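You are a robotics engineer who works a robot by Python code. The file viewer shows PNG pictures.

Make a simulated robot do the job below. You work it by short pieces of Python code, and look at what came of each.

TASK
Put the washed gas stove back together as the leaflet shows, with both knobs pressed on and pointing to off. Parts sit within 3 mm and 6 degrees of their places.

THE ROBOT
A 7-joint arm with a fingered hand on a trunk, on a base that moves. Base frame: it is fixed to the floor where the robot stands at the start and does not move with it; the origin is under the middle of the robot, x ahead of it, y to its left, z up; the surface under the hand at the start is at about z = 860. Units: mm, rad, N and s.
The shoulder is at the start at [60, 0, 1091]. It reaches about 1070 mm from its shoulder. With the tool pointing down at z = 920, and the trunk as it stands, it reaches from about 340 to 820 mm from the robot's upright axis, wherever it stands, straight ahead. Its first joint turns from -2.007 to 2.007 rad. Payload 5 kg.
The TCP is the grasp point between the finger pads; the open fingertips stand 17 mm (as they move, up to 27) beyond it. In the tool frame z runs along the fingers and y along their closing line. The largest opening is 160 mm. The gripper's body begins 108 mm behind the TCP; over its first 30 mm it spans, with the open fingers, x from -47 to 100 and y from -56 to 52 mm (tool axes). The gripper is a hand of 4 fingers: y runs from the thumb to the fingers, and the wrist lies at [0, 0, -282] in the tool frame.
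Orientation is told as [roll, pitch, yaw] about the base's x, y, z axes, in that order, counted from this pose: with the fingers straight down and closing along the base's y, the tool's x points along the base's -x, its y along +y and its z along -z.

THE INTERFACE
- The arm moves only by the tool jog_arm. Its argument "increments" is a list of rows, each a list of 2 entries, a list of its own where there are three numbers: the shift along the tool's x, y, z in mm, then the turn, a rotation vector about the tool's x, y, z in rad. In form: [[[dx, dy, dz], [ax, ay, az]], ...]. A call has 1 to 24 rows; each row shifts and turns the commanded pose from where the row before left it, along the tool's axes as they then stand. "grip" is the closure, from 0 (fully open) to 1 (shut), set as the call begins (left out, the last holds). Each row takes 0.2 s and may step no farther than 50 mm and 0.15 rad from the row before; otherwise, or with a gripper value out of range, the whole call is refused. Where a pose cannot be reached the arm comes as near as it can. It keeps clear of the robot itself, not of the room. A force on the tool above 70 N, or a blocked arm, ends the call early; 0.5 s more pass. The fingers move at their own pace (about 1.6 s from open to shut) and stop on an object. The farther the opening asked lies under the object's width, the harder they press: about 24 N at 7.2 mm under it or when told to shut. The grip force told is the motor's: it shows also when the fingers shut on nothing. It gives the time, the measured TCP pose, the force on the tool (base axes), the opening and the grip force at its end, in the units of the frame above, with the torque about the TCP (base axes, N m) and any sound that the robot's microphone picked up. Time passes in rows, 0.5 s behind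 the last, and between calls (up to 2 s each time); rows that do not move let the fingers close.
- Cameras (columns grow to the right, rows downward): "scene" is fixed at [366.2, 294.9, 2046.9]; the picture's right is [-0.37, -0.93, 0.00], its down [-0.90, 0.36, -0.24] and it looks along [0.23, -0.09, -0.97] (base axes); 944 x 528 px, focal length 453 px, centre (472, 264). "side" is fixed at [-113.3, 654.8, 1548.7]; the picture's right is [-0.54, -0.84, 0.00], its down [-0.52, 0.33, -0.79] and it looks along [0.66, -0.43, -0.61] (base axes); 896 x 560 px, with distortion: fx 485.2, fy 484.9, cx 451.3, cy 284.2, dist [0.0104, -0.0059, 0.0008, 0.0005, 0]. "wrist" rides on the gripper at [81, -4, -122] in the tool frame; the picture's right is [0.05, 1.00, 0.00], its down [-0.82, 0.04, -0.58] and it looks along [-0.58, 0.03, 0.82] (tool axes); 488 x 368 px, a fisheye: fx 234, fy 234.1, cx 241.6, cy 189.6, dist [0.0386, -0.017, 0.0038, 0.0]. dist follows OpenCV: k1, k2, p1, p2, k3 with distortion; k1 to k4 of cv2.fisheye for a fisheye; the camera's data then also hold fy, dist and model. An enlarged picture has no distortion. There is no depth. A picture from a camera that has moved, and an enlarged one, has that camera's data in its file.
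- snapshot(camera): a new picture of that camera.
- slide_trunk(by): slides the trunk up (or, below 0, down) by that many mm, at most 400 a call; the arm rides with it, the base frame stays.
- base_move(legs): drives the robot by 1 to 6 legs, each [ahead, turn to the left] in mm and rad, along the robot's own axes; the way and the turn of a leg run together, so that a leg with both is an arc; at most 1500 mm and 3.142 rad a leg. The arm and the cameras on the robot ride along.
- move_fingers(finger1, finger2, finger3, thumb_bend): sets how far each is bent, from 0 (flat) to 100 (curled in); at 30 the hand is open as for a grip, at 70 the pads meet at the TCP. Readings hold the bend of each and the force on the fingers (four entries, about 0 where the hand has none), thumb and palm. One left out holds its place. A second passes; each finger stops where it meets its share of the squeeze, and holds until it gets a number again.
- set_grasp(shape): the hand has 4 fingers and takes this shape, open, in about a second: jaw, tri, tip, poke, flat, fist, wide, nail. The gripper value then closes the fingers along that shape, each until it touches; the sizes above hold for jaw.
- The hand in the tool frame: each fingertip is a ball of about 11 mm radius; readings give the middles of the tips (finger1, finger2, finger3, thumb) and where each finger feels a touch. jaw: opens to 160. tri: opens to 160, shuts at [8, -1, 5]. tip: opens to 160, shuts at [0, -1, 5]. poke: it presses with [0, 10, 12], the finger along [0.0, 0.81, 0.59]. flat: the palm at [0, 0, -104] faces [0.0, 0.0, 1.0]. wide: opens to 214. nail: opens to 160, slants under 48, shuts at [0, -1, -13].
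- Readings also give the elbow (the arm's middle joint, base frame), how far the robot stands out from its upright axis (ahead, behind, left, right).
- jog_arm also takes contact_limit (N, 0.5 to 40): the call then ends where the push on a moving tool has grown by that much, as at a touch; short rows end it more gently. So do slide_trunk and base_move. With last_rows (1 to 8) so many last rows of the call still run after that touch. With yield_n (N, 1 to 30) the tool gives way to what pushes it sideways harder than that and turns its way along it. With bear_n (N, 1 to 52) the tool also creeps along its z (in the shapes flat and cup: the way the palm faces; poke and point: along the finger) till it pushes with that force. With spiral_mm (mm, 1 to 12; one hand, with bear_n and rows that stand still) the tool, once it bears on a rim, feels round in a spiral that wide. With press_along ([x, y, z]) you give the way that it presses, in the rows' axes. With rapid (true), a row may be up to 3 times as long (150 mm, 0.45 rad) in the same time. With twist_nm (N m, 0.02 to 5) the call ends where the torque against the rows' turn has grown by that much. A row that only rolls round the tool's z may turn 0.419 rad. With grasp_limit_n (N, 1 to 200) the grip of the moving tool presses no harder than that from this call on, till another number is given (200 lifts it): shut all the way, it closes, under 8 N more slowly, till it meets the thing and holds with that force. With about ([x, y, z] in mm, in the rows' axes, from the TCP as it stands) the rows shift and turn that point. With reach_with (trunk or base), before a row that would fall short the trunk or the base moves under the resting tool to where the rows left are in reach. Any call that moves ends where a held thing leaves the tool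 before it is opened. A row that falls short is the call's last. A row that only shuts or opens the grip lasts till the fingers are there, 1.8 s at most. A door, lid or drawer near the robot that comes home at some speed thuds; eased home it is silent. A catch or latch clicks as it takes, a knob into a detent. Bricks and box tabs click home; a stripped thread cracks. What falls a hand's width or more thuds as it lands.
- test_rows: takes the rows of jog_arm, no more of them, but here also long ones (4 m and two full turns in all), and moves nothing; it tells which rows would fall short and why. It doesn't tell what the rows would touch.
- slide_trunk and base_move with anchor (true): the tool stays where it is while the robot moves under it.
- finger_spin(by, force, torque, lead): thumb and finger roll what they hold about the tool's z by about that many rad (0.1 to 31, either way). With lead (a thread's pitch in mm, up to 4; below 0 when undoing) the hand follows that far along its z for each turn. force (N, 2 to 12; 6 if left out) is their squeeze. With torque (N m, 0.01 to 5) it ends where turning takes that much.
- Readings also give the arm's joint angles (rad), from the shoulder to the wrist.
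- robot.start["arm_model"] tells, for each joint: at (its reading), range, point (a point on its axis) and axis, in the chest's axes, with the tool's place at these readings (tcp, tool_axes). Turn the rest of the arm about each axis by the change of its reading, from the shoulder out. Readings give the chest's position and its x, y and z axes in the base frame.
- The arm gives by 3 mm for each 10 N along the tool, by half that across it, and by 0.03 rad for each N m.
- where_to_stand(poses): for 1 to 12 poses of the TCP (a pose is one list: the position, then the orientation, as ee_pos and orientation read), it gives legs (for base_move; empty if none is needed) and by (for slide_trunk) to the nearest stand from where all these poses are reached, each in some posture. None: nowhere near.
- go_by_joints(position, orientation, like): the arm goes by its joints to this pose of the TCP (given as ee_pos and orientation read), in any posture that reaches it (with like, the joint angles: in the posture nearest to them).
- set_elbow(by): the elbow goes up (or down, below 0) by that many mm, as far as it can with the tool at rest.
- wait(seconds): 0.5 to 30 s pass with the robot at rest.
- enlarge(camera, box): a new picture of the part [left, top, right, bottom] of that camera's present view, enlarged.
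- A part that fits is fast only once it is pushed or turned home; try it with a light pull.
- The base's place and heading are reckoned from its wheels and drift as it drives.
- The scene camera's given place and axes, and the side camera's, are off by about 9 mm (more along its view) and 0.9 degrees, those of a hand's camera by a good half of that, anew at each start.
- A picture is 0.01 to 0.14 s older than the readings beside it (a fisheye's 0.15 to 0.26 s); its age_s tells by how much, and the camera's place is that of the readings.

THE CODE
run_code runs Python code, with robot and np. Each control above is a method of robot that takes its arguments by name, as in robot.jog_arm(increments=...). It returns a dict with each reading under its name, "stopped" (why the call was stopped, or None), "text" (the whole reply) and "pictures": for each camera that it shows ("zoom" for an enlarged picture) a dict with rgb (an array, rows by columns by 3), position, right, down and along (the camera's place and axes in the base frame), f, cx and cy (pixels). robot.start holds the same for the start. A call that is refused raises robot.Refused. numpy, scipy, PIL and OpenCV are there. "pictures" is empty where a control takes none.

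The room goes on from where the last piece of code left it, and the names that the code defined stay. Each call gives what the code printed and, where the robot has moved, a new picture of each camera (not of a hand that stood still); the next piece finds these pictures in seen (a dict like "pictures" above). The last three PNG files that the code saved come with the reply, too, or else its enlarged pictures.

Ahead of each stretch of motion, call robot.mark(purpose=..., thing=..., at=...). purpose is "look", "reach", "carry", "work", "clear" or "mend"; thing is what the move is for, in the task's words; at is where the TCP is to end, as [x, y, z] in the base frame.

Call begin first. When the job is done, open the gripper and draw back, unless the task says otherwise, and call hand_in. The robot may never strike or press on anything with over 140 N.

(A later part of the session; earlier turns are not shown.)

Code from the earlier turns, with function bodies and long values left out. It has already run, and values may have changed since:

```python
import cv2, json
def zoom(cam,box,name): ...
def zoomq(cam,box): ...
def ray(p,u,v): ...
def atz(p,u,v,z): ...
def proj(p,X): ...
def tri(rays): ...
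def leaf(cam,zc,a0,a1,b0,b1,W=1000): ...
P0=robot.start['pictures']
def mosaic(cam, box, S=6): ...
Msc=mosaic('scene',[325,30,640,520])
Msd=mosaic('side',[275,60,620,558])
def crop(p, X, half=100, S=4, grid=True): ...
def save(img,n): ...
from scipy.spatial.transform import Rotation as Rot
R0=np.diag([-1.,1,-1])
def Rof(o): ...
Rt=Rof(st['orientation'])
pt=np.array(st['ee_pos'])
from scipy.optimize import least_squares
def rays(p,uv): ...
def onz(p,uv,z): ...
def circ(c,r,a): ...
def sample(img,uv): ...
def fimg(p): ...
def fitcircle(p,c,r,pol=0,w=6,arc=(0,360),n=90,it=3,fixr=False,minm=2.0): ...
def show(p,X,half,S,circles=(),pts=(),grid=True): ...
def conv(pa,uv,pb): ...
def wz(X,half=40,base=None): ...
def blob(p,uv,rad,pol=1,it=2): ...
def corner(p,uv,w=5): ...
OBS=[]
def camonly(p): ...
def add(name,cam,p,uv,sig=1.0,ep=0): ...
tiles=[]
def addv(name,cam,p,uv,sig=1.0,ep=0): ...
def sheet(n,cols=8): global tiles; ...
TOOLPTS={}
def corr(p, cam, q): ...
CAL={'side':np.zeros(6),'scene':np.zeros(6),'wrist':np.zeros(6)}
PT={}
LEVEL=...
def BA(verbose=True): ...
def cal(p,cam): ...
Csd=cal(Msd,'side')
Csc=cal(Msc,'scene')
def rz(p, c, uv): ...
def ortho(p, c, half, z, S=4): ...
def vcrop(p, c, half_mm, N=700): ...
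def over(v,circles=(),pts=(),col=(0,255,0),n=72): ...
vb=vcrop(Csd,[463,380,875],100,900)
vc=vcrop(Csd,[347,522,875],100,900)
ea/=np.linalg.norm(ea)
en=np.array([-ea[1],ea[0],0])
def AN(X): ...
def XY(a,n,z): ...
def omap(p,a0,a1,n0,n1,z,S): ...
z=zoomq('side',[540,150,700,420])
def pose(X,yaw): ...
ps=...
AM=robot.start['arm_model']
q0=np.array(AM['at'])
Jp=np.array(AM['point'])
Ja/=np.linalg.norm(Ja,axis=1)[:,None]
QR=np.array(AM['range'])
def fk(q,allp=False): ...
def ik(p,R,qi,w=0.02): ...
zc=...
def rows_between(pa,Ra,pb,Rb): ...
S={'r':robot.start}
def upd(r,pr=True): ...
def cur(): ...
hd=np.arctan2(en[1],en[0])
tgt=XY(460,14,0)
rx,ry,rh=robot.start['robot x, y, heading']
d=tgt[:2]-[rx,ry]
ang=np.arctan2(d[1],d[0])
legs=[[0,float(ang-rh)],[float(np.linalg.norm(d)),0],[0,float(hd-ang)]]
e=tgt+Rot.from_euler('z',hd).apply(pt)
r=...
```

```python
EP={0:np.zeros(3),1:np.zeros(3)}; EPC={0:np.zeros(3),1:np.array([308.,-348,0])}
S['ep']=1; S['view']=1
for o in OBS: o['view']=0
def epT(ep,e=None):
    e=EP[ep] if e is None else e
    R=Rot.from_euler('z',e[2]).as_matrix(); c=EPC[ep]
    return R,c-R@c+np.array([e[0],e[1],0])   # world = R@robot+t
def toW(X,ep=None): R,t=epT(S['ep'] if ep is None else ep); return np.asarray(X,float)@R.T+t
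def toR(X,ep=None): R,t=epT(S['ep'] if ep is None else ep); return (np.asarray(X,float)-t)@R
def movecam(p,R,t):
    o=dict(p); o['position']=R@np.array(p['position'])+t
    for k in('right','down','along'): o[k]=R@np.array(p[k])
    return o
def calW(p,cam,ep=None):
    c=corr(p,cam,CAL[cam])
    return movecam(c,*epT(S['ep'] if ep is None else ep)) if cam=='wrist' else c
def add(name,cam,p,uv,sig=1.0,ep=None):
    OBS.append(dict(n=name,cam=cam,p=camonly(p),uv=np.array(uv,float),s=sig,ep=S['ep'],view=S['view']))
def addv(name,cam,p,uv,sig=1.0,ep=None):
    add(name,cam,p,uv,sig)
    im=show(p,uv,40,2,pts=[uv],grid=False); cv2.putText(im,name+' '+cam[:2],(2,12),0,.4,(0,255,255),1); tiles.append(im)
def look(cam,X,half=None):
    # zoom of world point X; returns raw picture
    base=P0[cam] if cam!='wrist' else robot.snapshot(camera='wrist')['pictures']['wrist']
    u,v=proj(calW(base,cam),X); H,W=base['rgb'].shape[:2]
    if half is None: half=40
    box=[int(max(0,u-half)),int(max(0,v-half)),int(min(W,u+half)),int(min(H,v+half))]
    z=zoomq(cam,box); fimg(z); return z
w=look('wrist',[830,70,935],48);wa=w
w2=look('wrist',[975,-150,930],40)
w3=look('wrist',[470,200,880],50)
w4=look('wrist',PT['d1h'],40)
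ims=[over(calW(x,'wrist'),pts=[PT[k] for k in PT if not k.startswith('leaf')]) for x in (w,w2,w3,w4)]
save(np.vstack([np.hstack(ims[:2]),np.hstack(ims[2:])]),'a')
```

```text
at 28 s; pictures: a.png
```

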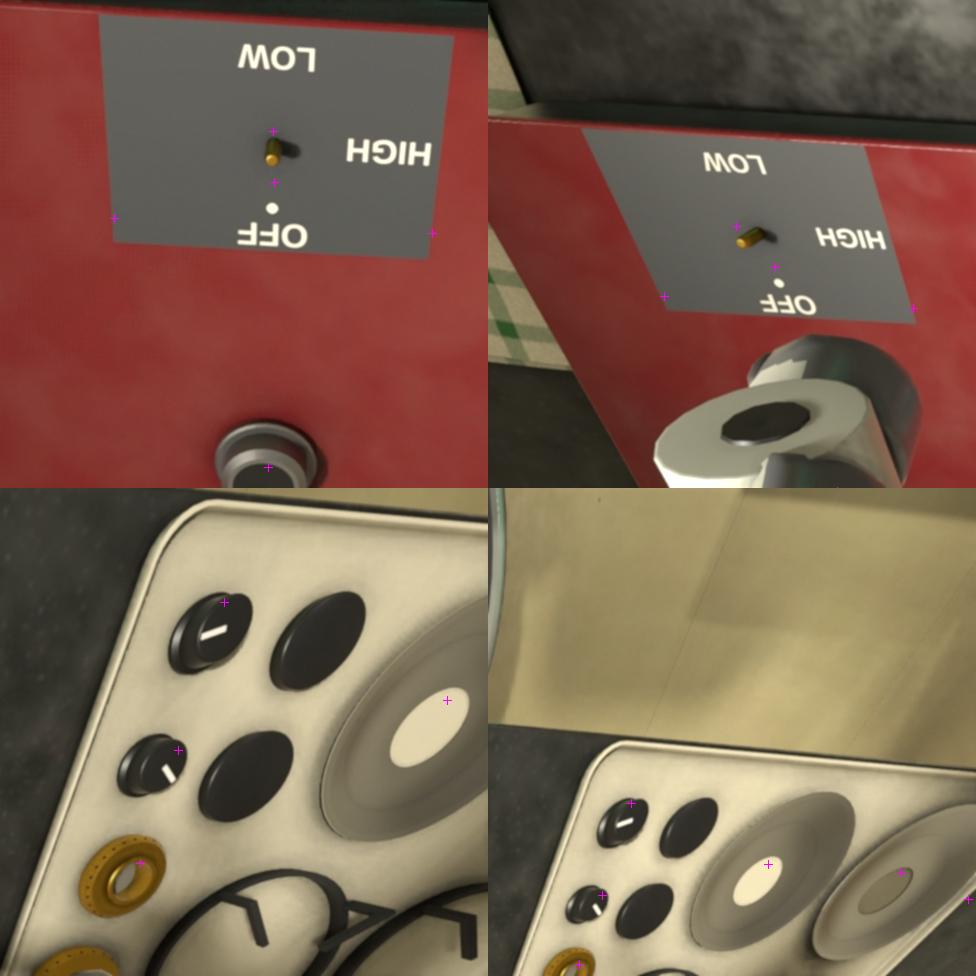

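```python
addv('dotL','wrist',wa,blob(wa,(272,208),12)[0],.5);addv('stemL','wrist',wa,(271.8,159.8),.7)
addv('pL1','wrist',wa,corner(wa,(113,242)));addv('pL2','wrist',wa,corner(wa,(429,258)))
addv('dotR','wrist',w2,blob(w2,(291,283),10)[0],.5);addv('stemR','wrist',w2,(253.5,243),1)
addv('pR1','wrist',w2,corner(w2,(179,310)));addv('pR2','wrist',w2,corner(w2,(427,323)))
addv('m2','wrist',w3,blob(w3,(214,144),18)[0],.7);addv('m1','wrist',w3,blob(w3,(168,285),14)[0],.7)
addv('d1h','wrist',w3,fitcircle(w3,atz(w3,429,239,863.7),22.7,-1)['uv'],.7)
addv('d2h','wrist',w4,fitcircle(w4,atz(w4,397,402,863.7),22.7,0,w=4)['uv'],1)
w5=look('wrist',PT['postL'],40)
addv('postL','wrist',w5,fitcircle(w5,PT['postL']-10*en,12.8,1,w=10,it=4)['uv'],.5)
sheet('a',7)
VIEW={}
HAND={} # tool-fixed points
HOBS=[] # name, cam, pic, uv, sig, ep, pos, R
def BA(verbose=True,showpts=True):
    names=sorted({o['n'] for o in OBS})
    for n in names:
        if n not in PT:
            ob=[o for o in OBS if o['n']==n]
            PT[n]=tri([ray(calW(o['p'],o['cam'],o['ep']),*o['uv']) for o in ob])[0]
    cams=['side','scene','wrist']; eps=[e for e in EP if e>0]
    views=sorted({o['view'] for o in OBS if o['cam']=='wrist'}|{o['view'] for o in HOBS}); hn=sorted({o['n'] for o in HOBS})
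    for v in views: VIEW.setdefault(v,np.zeros(6))
    blocks=[('c',c,CAL[c]) for c in cams]+[('e',e,EP[e]) for e in eps]+[('v',v,VIEW[v]) for v in views]+[('p',n,PT[n]) for n in names]+[('h',n,HAND[n]) for n in hn]
    idx={};i=0
    for t,k,v in blocks: idx[t,k]=slice(i,i+len(v)); i+=len(v)
    x0=np.concatenate([b[2] for b in blocks])
    for o in OBS+HOBS:
        if 'A' not in o:
            p=o['p'];A=np.stack([p['right'],p['down'],p['along']],1); U,_,Vt=np.linalg.svd(A);o['A']=U@Vt
    def res(x):
        q={c:(x[idx['c',c]][:3],Rot.from_rotvec(x[idx['c',c]][3:]).as_matrix()) for c in cams}
        E={e:epT(e,x[idx['e',e]]) for e in eps};E[0]=(np.eye(3),np.zeros(3))
        V={v:(x[idx['v',v]][:3],Rot.from_rotvec(x[idx['v',v]][3:]).as_matrix()) for v in views}
        r=[]
        for o in OBS+HOBS:
            p=o['p']
            if 'pos' in o:
                R,t=E[o['ep']]; X=R@(V[o['view']][1]@o['R']@x[idx['h',o['n']]]+o['pos']+V[o['view']][0])+t
            else: X=x[idx['p',o['n']]]
            if o['cam']=='wrist':
                R,t=E[o['ep']]; X=R.T@(X-t)
                X=V[o['view']][1].T@(X-p['position']-V[o['view']][0])
            else: X=X-p['position']
            c=q[o['cam']][1].T@(o['A'].T@X-q[o['cam']][0])
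            r+=[(p['cx']+p['f']*c[0]/c[2]-o['uv'][0])/o['s'],(p['cy']+p['f']*c[1]/c[2]-o['uv'][1])/o['s']]
        for c in cams:
            k=.55 if c=='wrist' else 1; z=x[idx['c',c]]
            r+=list(z[:3]/(np.array([4.5,4.5,8])*k))+list(z[3:]/(0.009*k))
        for e in eps: r+=list(x[idx['e',e]]/[30,30,.05])
        for v in views: r+=list(x[idx['v',v]]/[.4,.4,.4,.0015,.0015,.0015])
        for g in LEVEL:
            g=[n for n in g if ('p',n) in idx]
            for n in g[1:]: r.append((x[idx['p',n]][2]-x[idx['p',g[0]]][2])/(.15 if g[0]!='bB' else .5))
        for n,(X,s) in TOOLPTS.items(): r+=list((x[idx['p',n]]-X)/s)
        for n,(z,s) in ZPRI.items(): r.append((x[idx['p',n]][2]-z)/s)
        return np.array(r)
    s=least_squares(res,x0,loss='soft_l1',f_scale=2,x_scale='jac',max_nfev=40)
    for t,k,v in blocks: {'c':CAL,'e':EP,'v':VIEW,'p':PT,'h':HAND}[t][k]=s.x[idx[t,k]].copy()
    sd=np.sqrt(np.diag(np.linalg.pinv(s.jac.T@s.jac)))
    if verbose:
        for t,k,v in blocks:
            z=s.x[idx[t,k]];d=sd[idx[t,k]]
            if t=='c': print(k,z[:3].round(1),np.degrees(z[3:]).round(2),'sd',d[:3].round(1),np.degrees(d[3:]).round(2))
            if t=='e': print('epoch',k,z.round(4),d.round(4))
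            if t=='v' and k>=views[-1]-1: print('view',k,z[:3].round(2),(z[3:]*1000).round(1))
            if t in'ph' and showpts: print(k,z.round(1),d.round(1))
        r=res(s.x)
        for i,o in enumerate(OBS+HOBS):
            if np.abs(r[2*i:2*i+2]).max()>2.5: print('  res',o['n'],o['cam'],o['view'],r[2*i:2*i+2].round(1))
ZPRI={}
BA()
```

```text
side [-0.2  2.5  4.1] [-0.04 -0.49 -0.95] sd [2.9 2.2 5.8] [0.08 0.17 0.19]
scene [-1.3  0.1 -8.1] [0.04 0.04 0.32] sd [2.5 2.5 5.8] [0.14 0.15 0.21]
wrist [ 4.  -1.9  4.7] [-0.58 -0.39 -0.14] sd [1.8 1.4 2.1] [0.15 0.16 0.18]
epoch 1 [ -5.0075 -14.0109   0.0109] [1.6729 2.0665 0.0022]
view 0 [-0.02  0.08 -0.21] [-1.7  1.3 -0.1]
view 1 [-0.   -0.    0.15] [ 2.5 -0.9  0. ]
bB [584.5 285.  885.3] [2.1 1.9 3.1]
bS [506.8 222.2 885.5] [1.8 1.8 3.1]
d1h [308.5 292.9 863.3] [2.2 2.  3.3]
d2h [207.9 417.3 863.3] [2.7 2.6 3.3]
dotL [806.   57.  926.8] [3.  2.1 2.9]
dotR [ 976.4 -153.7  926.8] [4.2 3.3 2.9]
f1 [ 514.5  115.2 1185. ] [0.5 0.5 0.5]
hA [ 503.7   97.1 1249.6] [1.5 1.5 1.8]
m1 [456.7 169.7 885. ] [1.8 1.7 3.1]
m2 [407.2 113.9 885. ] [1.8 1.7 3.1]
pL1 [857.8  21.7 926.8] [3.3 2.4 2.9]
pL2 [782.1 115.1 926.8] [2.8 2.  2.9]
pR1 [1028.3 -189.3  926.8] [4.6 3.6 2.9]
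pR2 [952.6 -95.5 926.8] [4.  3.  2.9]
postL [899.  132.4 945.5] [3.5 2.2 2.9]
postR [1069.7  -78.2  945.5] [4.7 3.2 2.9]
stemL [786.2  41.1 940.3] [2.9 2.1 2.8]
stemR [ 956.6 -169.5  940.3] [4.1 3.3 2.9]
  res postL wrist 1 [-0.3 55.6]
at 28 s; pictures: a.png
```

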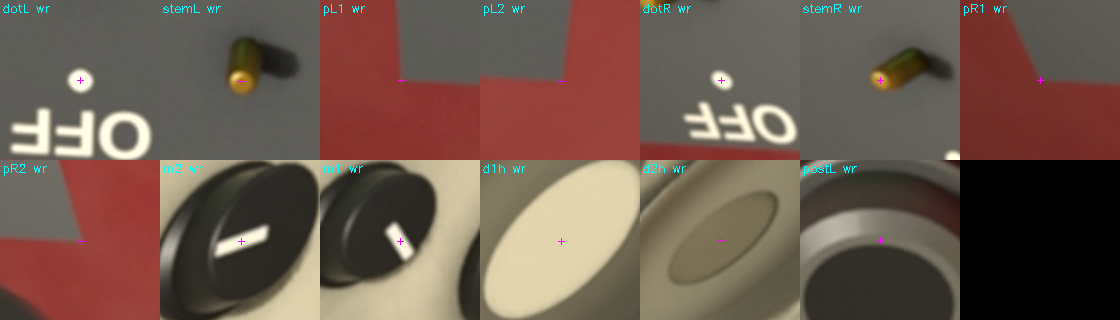

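```python
OBS[:]=[o for o in OBS if not(o['n']=='postL' and o['view']==1)]
F=fitcircle(calW(w5,'wrist'),PT['postL'],12.8,1);print(F['c'],F['r'],F['n']);add('postL','wrist',w5,F['uv'],.5)
BA(showpts=False)
def Ryaw(y,tx=0,ty=0): return Rof([0,0,y])@Rot.from_rotvec([tx,ty,0]).as_matrix()
def yawof(R): return Rot.from_matrix(R@R0).as_euler('xyz')[2]
def mkrows(ps,Rs,p0=None,R0_=None):
    p,R=cur() if p0 is None else (p0,R0_); rows=[]
    for q,Q in zip(ps,Rs):
        rows.append([[float(x) for x in R.T@(q-p)],[float(x) for x in Rot.from_matrix(R.T@Q).as_rotvec()]]); p,R=q,Q
    return rows
def plan(way,yaw=None,tilt=(0,0),step=42,rad=40,wstep=.14,rot=(0,1),ease=2.5,world=True):
    # way: waypoints (world); rounded corners, eased speed; yaw (world) reached over the fraction rot of the path
    p,R=cur(); P=[p]+[toR(w) if world else np.array(w,float) for w in way]
    dense=[P[0]]
    for i in range(1,len(P)):
        if i<len(P)-1:
            a=P[i]-P[i-1];b=P[i+1]-P[i];la,lb=np.linalg.norm(a),np.linalg.norm(b)
            ra=min(rad,la*(.5 if i>1 else .7));rb=min(rad,lb*(.5 if i<len(P)-2 else .7))
            A=P[i]-a/la*ra;B=P[i]+b/lb*rb
            for t in np.linspace(0,1,15): dense.append((1-t)**2*A+2*t*(1-t)*P[i]+t*t*B)
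        else: dense.append(P[i])
    dense=np.array(dense);s=np.r_[0,np.cumsum(np.linalg.norm(np.diff(dense,axis=0),axis=1))];Ls=s[-1]
    y0=yawof(R); t0=Rot.from_matrix(Ryaw(y0).T@R).as_rotvec()[:2]
    if yaw is None: y1=y0
    else: y1=yaw-(EP[S['ep']][2] if world else 0)
    if 'yaw' in S:
        k=np.round((S['yaw']-y0)/(2*np.pi)); y0+=2*np.pi*k
        if yaw is None: y1=y0
    if tilt is None: tilt=t0
    for n in range(1,200):
        v=np.minimum(1,np.minimum(np.arange(1,n+1),np.arange(n,0,-1))/(ease+.5)); u=np.cumsum(v)/v.sum()
        fr=np.clip((u-rot[0])/(rot[1]-rot[0]),0,1)
        ys=y0+(y1-y0)*fr
        if np.max(np.diff(np.r_[0,u]))*Ls<=step and np.max(np.abs(np.diff(np.r_[y0,ys])))<=wstep and np.max(np.diff(np.r_[0,fr]))*np.linalg.norm(np.array(tilt)-t0)<=.05: break
    ps=np.stack([np.interp(u*Ls,s,dense[:,k]) for k in range(3)],1) if Ls>1e-6 else np.tile(p,(n,1))
    Rs=[Ryaw(y,*(t0+(np.array(tilt)-t0)*f)) for y,f in zip(ys,fr)]
    S['nyaw']=y1; S['aim']=(ps[-1],Rs[-1])
    return mkrows(ps,Rs)
def run(rows,**kw):
    for i in range(0,len(rows),24):
        r=robot.jog_arm(increments=rows[i:i+24],**kw); S['r']=r
        if r['stopped']: break
    S['yaw']=S.get('nyaw',yawof(cur()[1])); S['view']+=1
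    upd(r); p,R=cur(); print('  world',toW(p).round(1),'aim err',(p-S['aim'][0]).round(1),'tips',r['fingertips'],'ff',r['finger forces'])
    for k in r:
        if k not in robot.start and k not in('pictures',): print('  ',k,r[k])
    return r
def mark(purpose,thing,X): robot.mark(purpose=purpose,thing=thing,at=[float(x) for x in toR(X)])
S['yaw']=yawof(cur()[1])
ANG=np.arctan2(ea[1],ea[0])
yawD2=np.radians(46)+ANG-np.pi/2
c=PT['d2h'].copy()
way=[[c[0],c[1],1060]-ea*-60,[c[0],c[1],950]]
rows=plan(way,yawD2,rad=90,step=48);print(len(rows),yawD2)
print(robot.test_rows(increments=rows[:24])['text'])
p,R=cur()
print(robot.test_rows(increments=mkrows([toR([c[0],c[1],1000]),toR([c[0],c[1],880]),toR([*PT['postL'][:2],1000]),toR([*PT['postL'][:2],945]),toR([*PT['postR'][:2],1010]),toR([*PT['postR'][:2],940])],[Ryaw(yawD2)]*2+[Ryaw(-.9)]*4))['text'])
```

```text
[899.45374986 131.86409869 945.45469111] 12.933404975181677 90
side [-0.2  1.8  2.3] [-0.1  -0.54 -0.82] sd [2.9 2.2 5.7] [0.08 0.17 0.18]
scene [ 1.5 -1.9 -8.2] [-0.09 -0.15  0.39] sd [2.4 2.5 5.8] [0.14 0.14 0.2 ]
wrist [ 4.6 -2.   4.7] [-0.43 -0.33 -0.11] sd [1.8 1.4 2. ] [0.14 0.15 0.18]
epoch 1 [ -3.6593 -11.3096   0.0103] [1.6142 1.8873 0.0022]
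view 0 [-0.02  0.09 -0.05] [-0.7 -0.8 -0.1]
view 1 [-0. -0. -0.] [0.1 0.3 0. ]
19 -1.6598856213433706
every row is in reach
fingertips at the last pose, as now bent (base frame): [[312.0, 452.0, 946.0], [309.0, 423.0, 946.0], [306.0, 393.0, 946.0], [128.0, 441.0, 948.0]]
every row is in reach
fingertips at the last pose, as now bent (base frame): [[1126.0, 6.0, 934.0], [1144.0, -18.0, 934.0], [1163.0, -42.0, 934.0], [1002.0, -131.0, 937.0]]
at 28 s; pictures: scene, wrist, side
```

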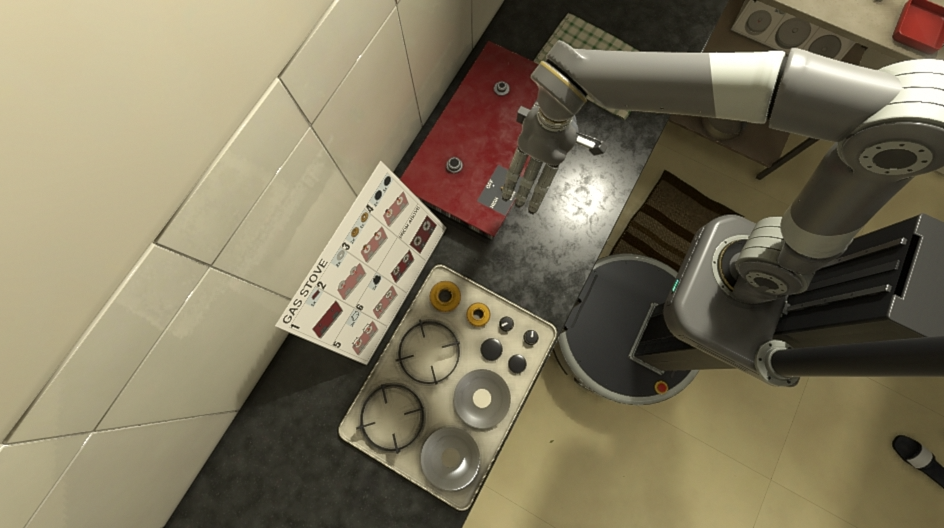

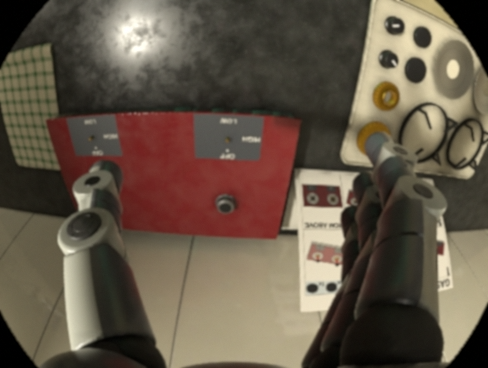

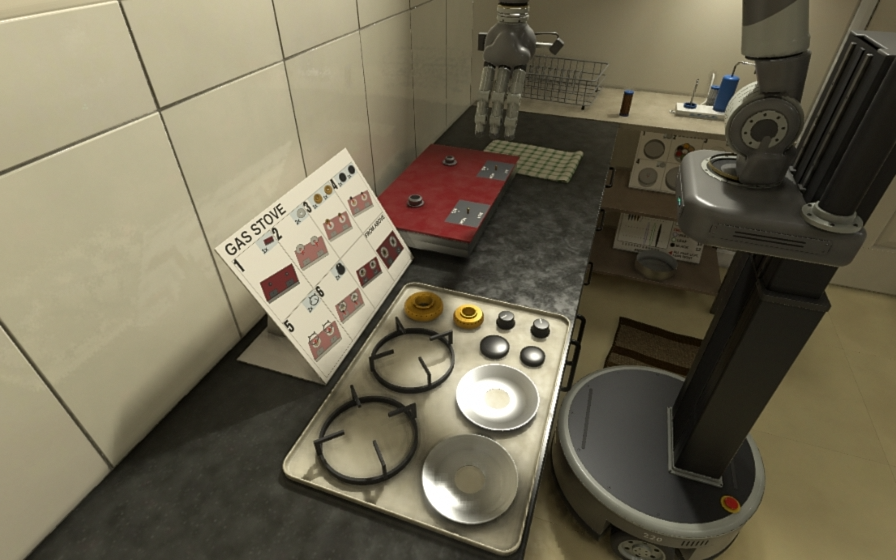

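```python
way=[[c[0],c[1],1040]+ea*70,[c[0],c[1],935]]
rows=plan(way,yawD2,rad=90,step=48)
mark('reach','drip dish',[c[0],c[1],882])
r=run(rows,grip=0.03);print(r['text'])
```

```text
stopped: None | pos [219.4, 431.2, 936.5] ori [-0.001, 0.004, -1.672] F [-0.2, 0.4, -0.3] T [0.02, -0.01, 0.01] w 156.4 gf 0.0
  world [207.7 418.9 936.5] aim err [ 0.1 -0.1  1.5] tips [[30.1, 87.9, 6.8], [-0.5, 88.4, 7.5], [-29.8, 88.6, 6.9], [0.3, -90.7, 3.8]] ff [0.0, 0.0, 0.0, 0.0, 0.0, 0.1]
   joints allow a turn about the tool's z of [1.745, -4.538]
clock: 32.7
ee_pos: [219.4, 431.2, 936.5]
orientation: [-0.001, 0.004, -1.672]
ft_force: [-0.2, 0.4, -0.3]
wrist_torque: [0.02, -0.01, 0.01]
gripper_width: 156.4
grip_force: 0.0
shape: jaw
bend: [31.0, 31.0, 31.0, 31.0]
finger forces: [0.0, 0.0, 0.0, 0.0, 0.0, 0.1]
fingertips: [[30.1, 87.9, 6.8], [-0.5, 88.4, 7.5], [-29.8, 88.6, 6.9], [0.3, -90.7, 3.8]]
joint angles: [-1.086, 1.206, -0.031, 0.754, -0.365, 1.395, 1.443]
elbow: [281.9, 59.6, 1330.8]
joints allow a turn about the tool's z of: [1.745, -4.538]
trunk travel left (down, up): [-840.0, 150.0]
robot x, y, heading: [305.4, -349.3, 0.673]
stands out: [520.0, 302.0, 750.0, 345.0]
chest position: [308.1, -348.6, 1230.5]
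chest axes: [[0.78, 0.6257, 0.0], [-0.6257, 0.78, -0.0002], [-0.0001, 0.0001, 1.0]]
at 33 s; pictures: scene, wrist, side
```

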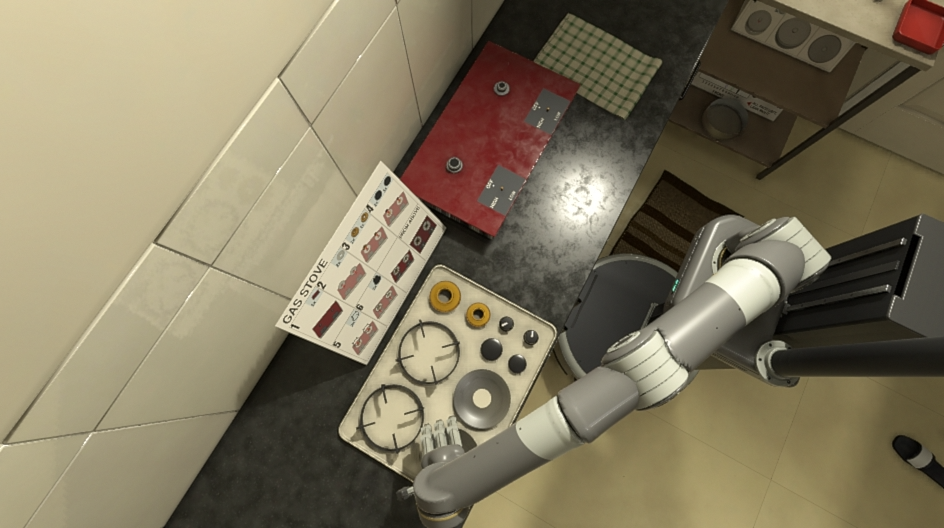

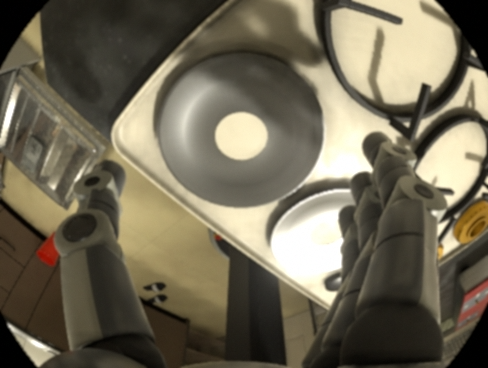

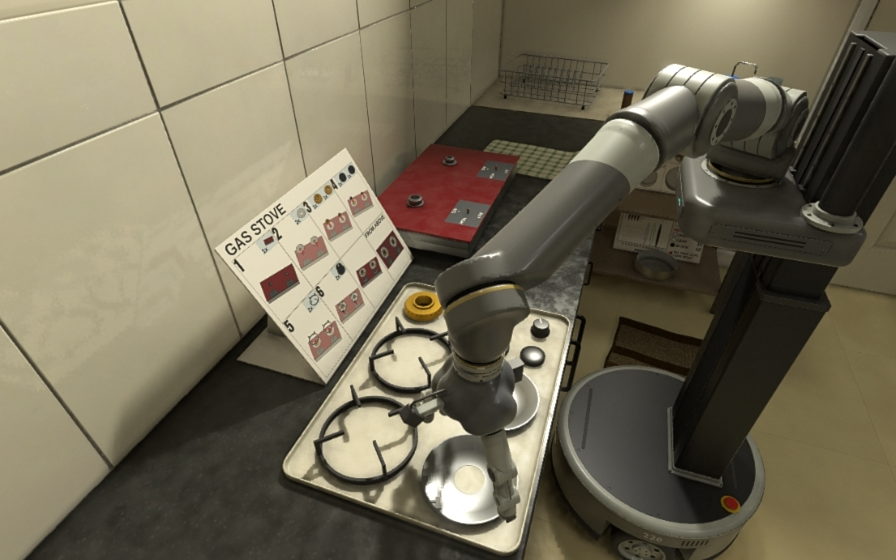

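```python
def orthoXY(c,half,z,S_,uv): return np.array([c[0]+half-(uv[1]+.5)/S_,c[1]+half-(uv[0]+.5)/S_,z])
T1=[(457,256),(277,402),(601,436),(421,582)];T1s=[(403,226),(302,376),(615,294),(517,452)]
T2=[(456,249),(278,395),(599,431),(421,576)];T2s=[(431,215),(296,369),(626,321),(491,483)]
for nm,cc,T,Ts,v in(('s1',[463,380],T1,T1s,vb),('s2',[347,522],T2,T2s,vc)):
    for i in range(4):
        addv(f'{nm}t{i}','scene',Msc,proj(Csc,orthoXY(cc,95,900,4.5,T[i])),1)
        addv(f'{nm}t{i}','side',Msd,conv(v,np.array(Ts[i])+.5,Csd),1.5)
LEVEL.append([f's{a}t{i}' for a in(1,2) for i in range(4)])
w=look('wrist',PT['d2h'],40);W=calW(w,'wrist')
F=fitcircle(W,PT['d2h'],22.7,-1,w=25,it=4);print(F['c'],F['r'],F['n'],F['rms'],PT['d2h'])
addv('d2h','wrist',w,F['uv'],.7)
sheet('a')
BA()
w2=look('wrist',PT['s2t2']*.5+PT['s2t3']*.5,60);w3=look('wrist',PT['d2h'],100)
save(np.hstack([over(calW(w2,'wrist'),pts=[PT[k] for k in PT if k.startswith('s2')]),over(calW(w3,'wrist'),[([*PT['d2h'][:2],873.5],72),(PT['d2h'],22.7)])]),'b')
```

```text
[210.20547814 417.21865141 863.42066671] 22.560400330472902 82 0.13095560036685322 [207.63338941 419.02643295 863.42066671]
side [0.1 1.1 6.7] [-0.06 -0.52 -0.74] sd [2.7 1.7 3.3] [0.07 0.16 0.16]
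scene [ 2.6 -2.9 -5.4] [-0.12 -0.17  0.48] sd [2.3 2.4 3.4] [0.12 0.13 0.18]
wrist [ 4.4 -2.   4.8] [-0.44 -0.34 -0.03] sd [1.6 1.3 1.7] [0.13 0.14 0.16]
epoch 1 [ -4.3085 -11.2971   0.0105] [1.1413 0.9223 0.0021]
view 1 [ 0.03 -0.01  0.01] [ 0.2  0.3 -0.1]
view 2 [-0.03  0.01 -0.  ] [ 0.   0.1 -0. ]
bB [584.2 285.4 887.3] [0.9 0.9 2.3]
bS [506.7 223.1 887.3] [1.  1.1 2.3]
d1h [309.1 294.  865.4] [1.4 1.3 2.3]
d2h [209.2 418.1 865.5] [1.8 1.5 2.3]
dotL [804.2  57.9 928.4] [1.5 1.6 2.3]
dotR [ 972.7 -151.6  928.4] [2.5 2.5 2.3]
f1 [ 514.5  115.1 1185. ] [0.5 0.5 0.5]
hA [ 503.8   96.5 1249.1] [1.2 1.2 1.6]
m1 [456.7 170.9 886.6] [1.1 1.3 2.2]
m2 [407.3 115.3 886.6] [1.3 1.5 2.2]
pL1 [855.5  22.7 928.4] [1.7 1.8 2.3]
pL2 [780.6 115.8 928.4] [1.4 1.4 2.3]
pR1 [1024.  -187.   928.4] [2.7 2.7 2.3]
pR2 [949.3 -93.8 928.4] [2.3 2.3 2.3]
postL [897.1 132.8 947.4] [1.7 1.5 2.3]
postR [1065.6  -76.7  947.3] [2.6 2.4 2.3]
s1t0 [501.2 372.1 909.7] [1.1 1.  2.3]
s1t1 [468.8 411.5 909.7] [1.1 1.  2.3]
s1t2 [461.5 340.1 909.7] [1.1 1.  2.3]
s1t3 [429.1 379.9 909.7] [1.2 1.  2.3]
s2t0 [387.9 513.  909.7] [1.5 1.2 2.3]
s2t1 [355.7 552.3 909.7] [1.6 1.4 2.3]
s2t2 [347.8 481.2 909.7] [1.5 1.3 2.3]
s2t3 [315.7 520.8 909.7] [1.6 1.4 2.3]
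stemL [784.5  42.1 941.9] [1.5 1.6 2.2]
stemR [ 953.  -167.4  941.9] [2.4 2.5 2.2]
at 33 s; pictures: a.png, b.png
```

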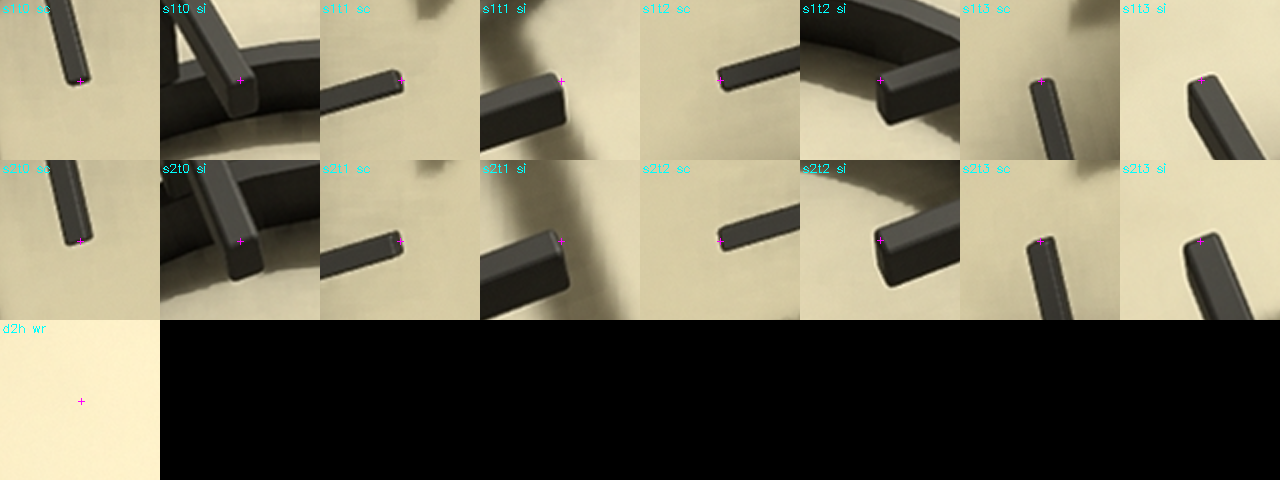

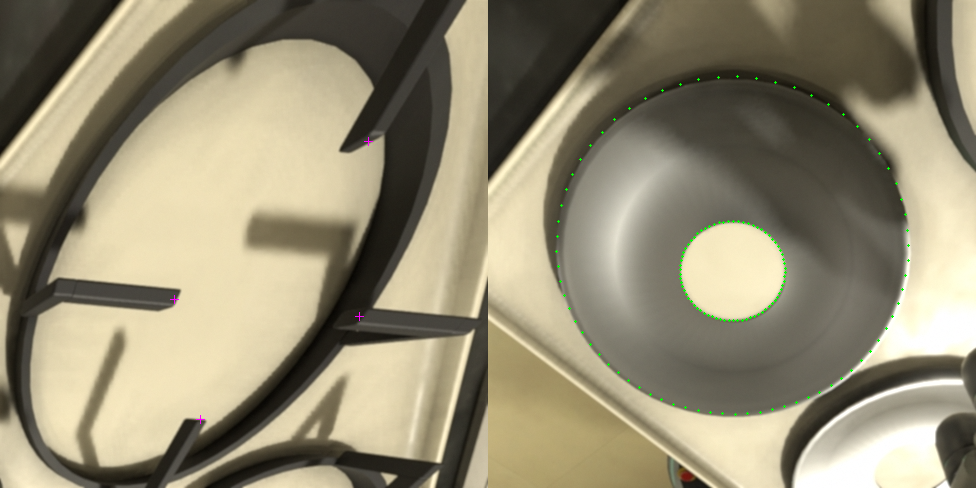

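```python
for n,uv in (('s2t3',(178,296)),('s2t2',(198,421)),('s2t1',(373,136)),('s2t0',(363,315))):
    print(n,proj(calW(w2,'wrist'),PT[n]).round(0),uv); add(n,'wrist',w2,uv,2.5)
BA(showpts=False);print(PT['d2h'],PT['postL'])
c=PT['d2h'].copy()
TILT=(-0.027,0)
rows=plan([[c[0],c[1]+0.5,c[2]+24]],yawD2,tilt=TILT,step=20)
r=run(rows)
```

```text
s2t3 [174. 299.] (178, 296)
s2t2 [200. 420.] (198, 421)
s2t1 [369. 141.] (373, 136)
s2t0 [359. 317.] (363, 315)
side [-0.2  0.6  7.8] [-0.07 -0.52 -0.72] sd [2.6 1.4 2.6] [0.07 0.16 0.15]
scene [ 2.8 -3.2 -4.2] [-0.14 -0.19  0.49] sd [2.2 2.3 2.6] [0.12 0.12 0.18]
wrist [ 4.9 -1.9  5.2] [-0.45 -0.34 -0.01] sd [1.2 1.3 1.7] [0.12 0.13 0.15]
epoch 1 [ -4.2457 -11.3321   0.0104] [1.1162 0.9127 0.002 ]
view 1 [0.02 0.01 0.03] [0.3 0.2 0.1]
view 2 [-0.02 -0.01 -0.07] [ 0.   0.1 -0.3]
[209.89723279 418.10570752 866.14296609] [896.59289766 133.12224313 947.83815744]
stopped: None | pos [222.8, 431.2, 890.3] ori [0.028, -0.004, -1.673] F [0.2, 0.3, 0.3] T [0.01, 0.03, 0.0] w 156.4 gf 0.0
  world [210.4 418.9 890.3] aim err [0.5 0.3 0.2] tips [[30.1, 87.9, 6.8], [-0.5, 88.4, 7.5], [-29.8, 88.6, 6.9], [0.3, -90.7, 3.8]] ff [0.1, 0.1, 0.0, 0.1, 0.0, 0.0]
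   joints allow a turn about the tool's z of [1.745, -4.538]
at 34 s; pictures: scene, wrist, side
```

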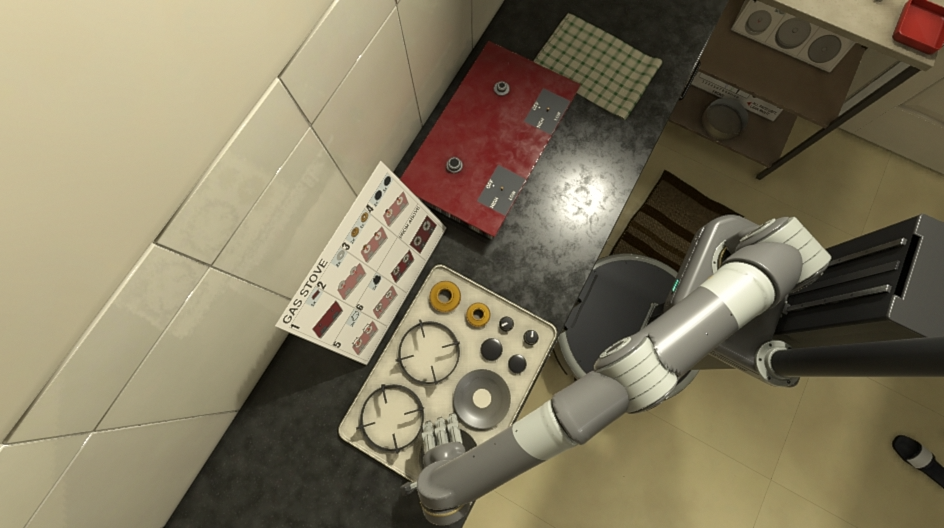

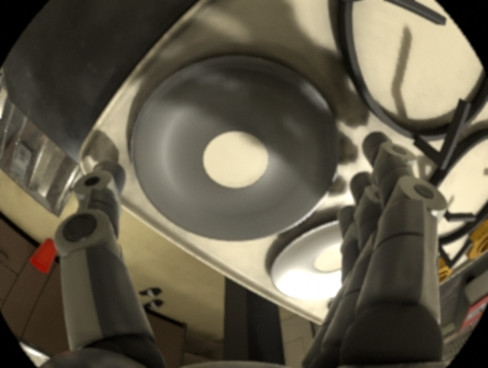

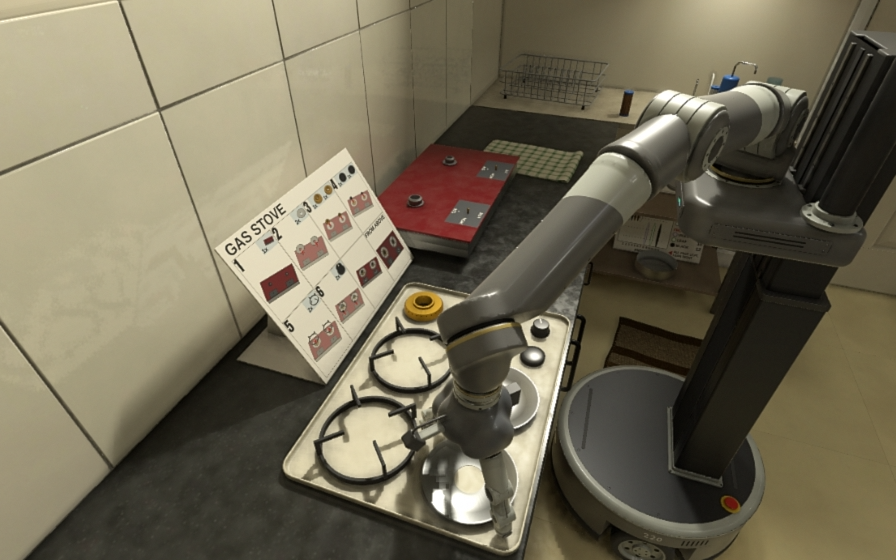

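```python
w=look('wrist',PT['d2h'],45);W=calW(w,'wrist')
F=fitcircle(W,PT['d2h'],22.6,-1,w=15,it=4);print(F['c'],F['r'],F['n'],F['rms'],PT['d2h'])
add('d2h','wrist',w,F['uv'],1)
def tipsW():
    p,R=cur(); return toW(np.array(S['r']['fingertips'])@R.T+p)
def balls(c,img=None,r=11):
    img=c['rgb'].copy() if img is None else img
    for t in tipsW():
        uv=proj(c,t); rr=r*c['f']/((t-c['position'])@c['along'])
        cv2.circle(img,(int(uv[0]),int(uv[1])),int(rr),(0,255,0),1)
    return img
T=tipsW();print(T)
a=look('side',T[3],40);b=look('scene',T[1],40)
save(np.vstack([balls(calW(a,'side'))[:,:896],balls(calW(b,'scene'))[:,:896]]),'a')
a=look('wrist',T[3],50);b=look('wrist',T[1],60)
save(np.hstack([balls(calW(a,'wrist')),balls(calW(b,'wrist'))]),'b')
```

```text
[211.63266613 420.09262778 866.14296609] 21.74491549203316 75 0.11356697548333555 [209.89723279 418.10570752 866.14296609]
[[300.87024156 440.82281017 885.84317885]
 [298.58304682 410.30148306 885.27985657]
 [296.08059363 381.11063455 886.00241549]
 [120.27624788 427.50864026 883.96107204]]
at 34 s; pictures: a.png, b.png
```

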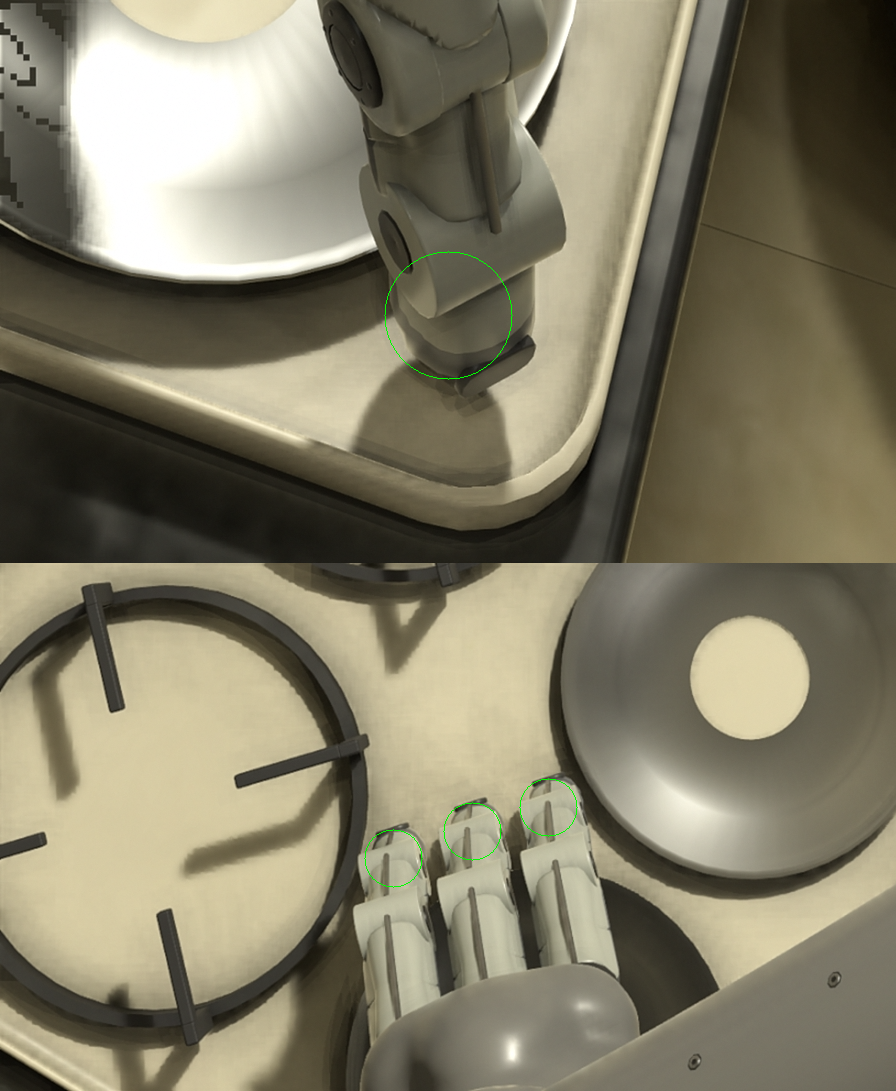

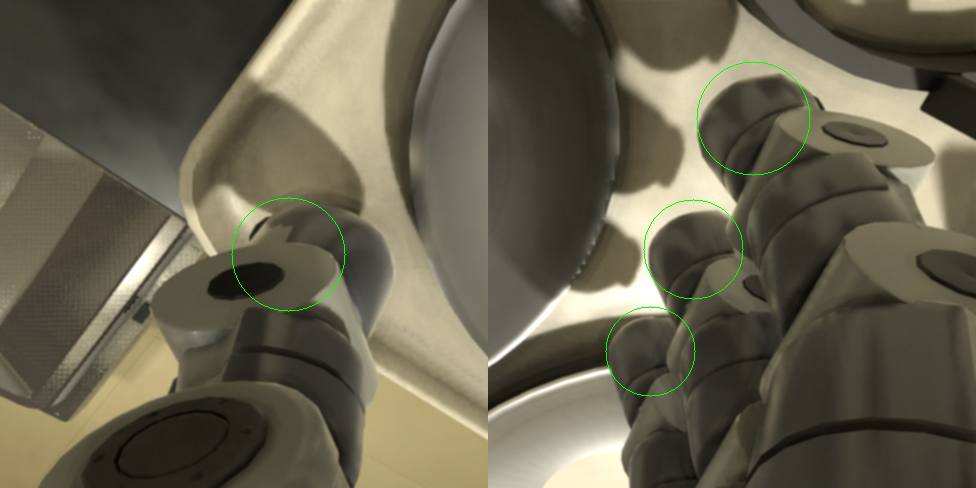

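```python
def rel(dW,n=1):
    # n equal rows for a world shift
    p,R=cur(); d=epT(S['ep'])[0].T@np.array(dW,float); S['aim']=(p+d,R); S['nyaw']=S['yaw']
    return [[[float(x) for x in R.T@d/n],[0.,0.,0.]] for _ in range(n)]
def still(n): 
    S['aim']=cur(); S['nyaw']=S['yaw']; return [[[0.,0.,0.],[0.,0.,0.]] for _ in range(n)]
r=run(rel([0,0,-16],16),contact_limit=2.5);print(r['text'])
```

```text
stopped: stopped in row 12: the force on the tool changed by as much as was asked; the commanded pose now lies on the row's line, as far along as the tool got | pos [220.7, 431.6, 881.8] ori [0.022, -0.001, -1.67] F [0.5, 0.3, 1.5] T [0.03, 0.13, 0.02] w 156.4 gf 0.1
  world [208.3 419.3 881.8] aim err [-2.1  0.4  7.5] tips [[30.1, 87.9, 6.8], [-0.5, 88.4, 7.5], [-29.8, 88.6, 6.9], [0.3, -90.7, 3.8]] ff [0.1, 0.0, 0.1, 0.0, 1.6, 0.0]
   touch [None, None, None, [-0.1, -91.1, 15.8]]
   joints allow a turn about the tool's z of [1.745, -4.538]
   stopped in row 12 the force on the tool changed by as much as was asked; the commanded pose now lies on the row's line, as far along as the tool got
clock: 36.9
ee_pos: [220.7, 431.6, 881.8]
orientation: [0.022, -0.001, -1.67]
ft_force: [0.5, 0.3, 1.5]
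wrist_torque: [0.03, 0.13, 0.02]
gripper_width: 156.4
grip_force: 0.1
shape: jaw
bend: [31.0, 31.0, 31.0, 31.0]
finger forces: [0.1, 0.0, 0.1, 0.0, 1.6, 0.0]
fingertips: [[30.1, 87.9, 6.8], [-0.5, 88.4, 7.5], [-29.8, 88.6, 6.9], [0.3, -90.7, 3.8]]
touch: [-, -, -, [-0.1, -91.1, 15.8]]
joint angles: [-1.094, 1.311, -0.042, 0.695, -0.361, 1.353, 1.468]
elbow: [278.5, 63.5, 1290.2]
joints allow a turn about the tool's z of: [1.745, -4.538]
trunk travel left (down, up): [-840.0, 150.0]
robot x, y, heading: [305.4, -349.3, 0.673]
stands out: [522.0, 302.0, 752.0, 345.0]
chest position: [308.2, -348.6, 1230.5]
chest axes: [[0.7801, 0.6257, 0.0], [-0.6257, 0.7801, -0.0001], [-0.0001, 0.0001, 1.0]]
stopped in row 12: the force on the tool changed by as much as was asked; the commanded pose now lies on the row's line, as far along as the tool got
at 37 s; pictures: scene, wrist, side
```

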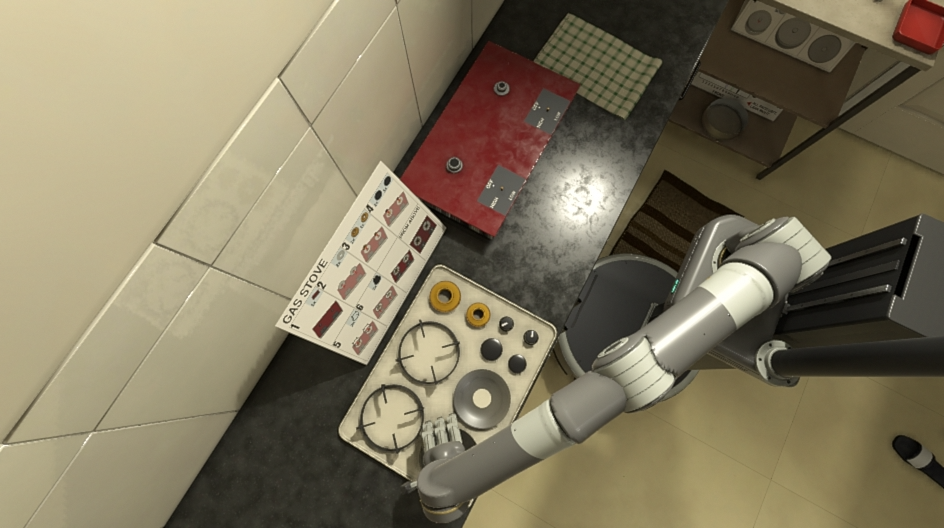

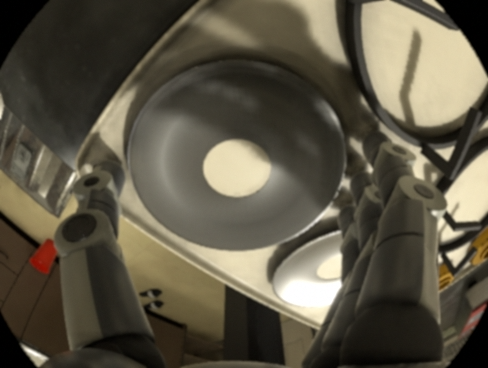

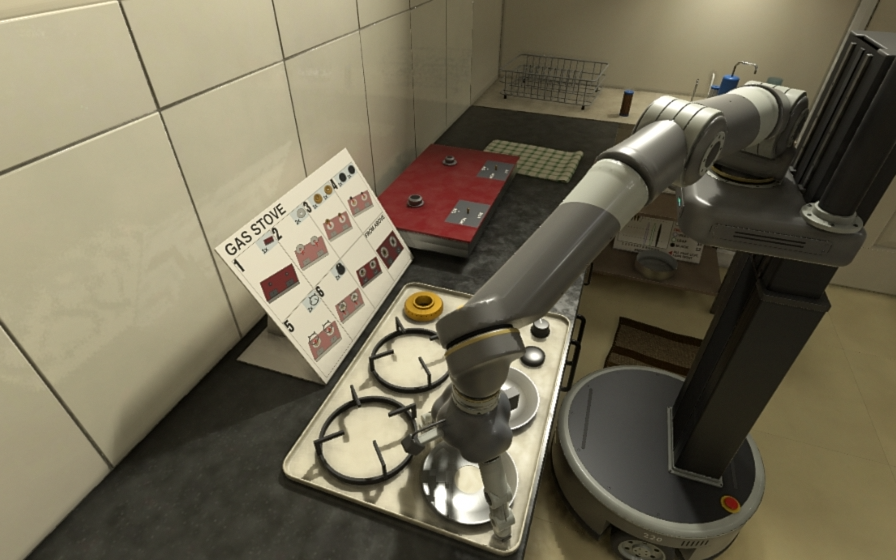

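```python
w=look('wrist',PT['d2h'],45);W=calW(w,'wrist')
F2=fitcircle(W,[*PT['d2h'][:2],865.2],22.6,-1,w=15,it=4);print(F2['c'],F2['r'],F2['n'],F2['rms'],PT['d2h'])
add('d2h','wrist',w,F2['uv'],1)
ZPRI['d2h']=(865.2,.6)
BA()
w3=look('wrist',PT['d2h'],125);W3=calW(w3,'wrist')
for z in (872,874,876):
    F=fitcircle(W3,[*PT['d2h'][:2],z],72,0,w=6,it=4);print(F['c'],F['r'],F['n'],F['rms'])
save(np.hstack([over(calW(w,'wrist'),[(PT['d2h'],22.7)]),balls(W3,over(W3,[([*PT['d2h'][:2],875],72)]))]),'a')
```

```text
[210.9672942  418.48503496 865.2       ] 21.973589154511423 70 0.09482065884080865 [209.89723279 418.10570752 866.14296609]
side [-0.3  0.8  7.4] [-0.08 -0.51 -0.7 ] sd [2.6 1.1 2.6] [0.07 0.16 0.15]
scene [ 3.  -3.6 -4.7] [-0.13 -0.2   0.51] sd [2.2 2.3 2.5] [0.12 0.12 0.18]
wrist [ 4.2 -1.9  5.6] [-0.45 -0.34  0.01] sd [1.1 1.  1.2] [0.12 0.13 0.15]
epoch 1 [ -4.376  -11.7636   0.0105] [1.1064 0.9058 0.002 ]
view 3 [-0.53 -0.51  0.27] [-1.3  1.  -0.5]
view 4 [-0.08  0.05 -0.02] [ 0.1  0.2 -0.1]
bB [584.8 285.3 887.1] [0.9 0.8 0.8]
bS [507.3 223.  887. ] [0.9 0.9 0.7]
d1h [309.8 294.1 865.2] [1.2 1.2 0.6]
d2h [210.  418.1 865.2] [1.4 1.5 0.6]
dotL [804.6  57.8 928.1] [1.2 1.2 0.9]
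dotR [ 972.9 -151.7  928.1] [1.8 1.8 0.9]
f1 [ 514.6  115.1 1184.9] [0.5 0.5 0.5]
hA [ 504.4   96.3 1248.7] [1.1 1.  1. ]
m1 [457.3 170.9 886.3] [1.  0.9 0.7]
m2 [407.9 115.4 886.3] [1.1 1.  0.7]
pL1 [855.8  22.6 928.1] [1.3 1.3 0.9]
pL2 [781.  115.6 928.1] [1.1 1.1 0.9]
pR1 [1024.2 -187.1  928.1] [2.  1.9 0.9]
pR2 [949.5 -93.9 928.1] [1.7 1.7 0.9]
postL [897.5 132.6 947.1] [1.1 1.3 1. ]
postR [1065.8  -76.9  947.1] [1.7 1.9 1. ]
s1t0 [501.8 372.  909.5] [1.  0.9 0.8]
s1t1 [469.5 411.5 909.5] [1.1 1.  0.8]
s1t2 [462.1 340.1 909.6] [1.  0.9 0.8]
s1t3 [429.8 379.9 909.5] [1.1 1.  0.8]
s2t0 [388.7 513.  909.5] [1.3 1.2 0.8]
s2t1 [356.5 552.4 909.5] [1.4 1.3 0.8]
s2t2 [348.5 481.1 909.5] [1.2 1.2 0.8]
s2t3 [316.5 520.9 909.5] [1.3 1.4 0.8]
stemL [784.9  42.  941.5] [1.2 1.2 0.9]
stemR [ 953.2 -167.4  941.5] [1.8 1.8 0.9]
[210.47348512 415.50030695 872.        ] 72.89804074156828 79 0.17543413891884097
[210.53184796 416.8067996  874.        ] 71.74533300797039 78 0.16061093019320144
[210.58898339 418.11383544 876.        ] 70.59371940970155 78 0.1564131688788707
at 37 s; pictures: a.png
```

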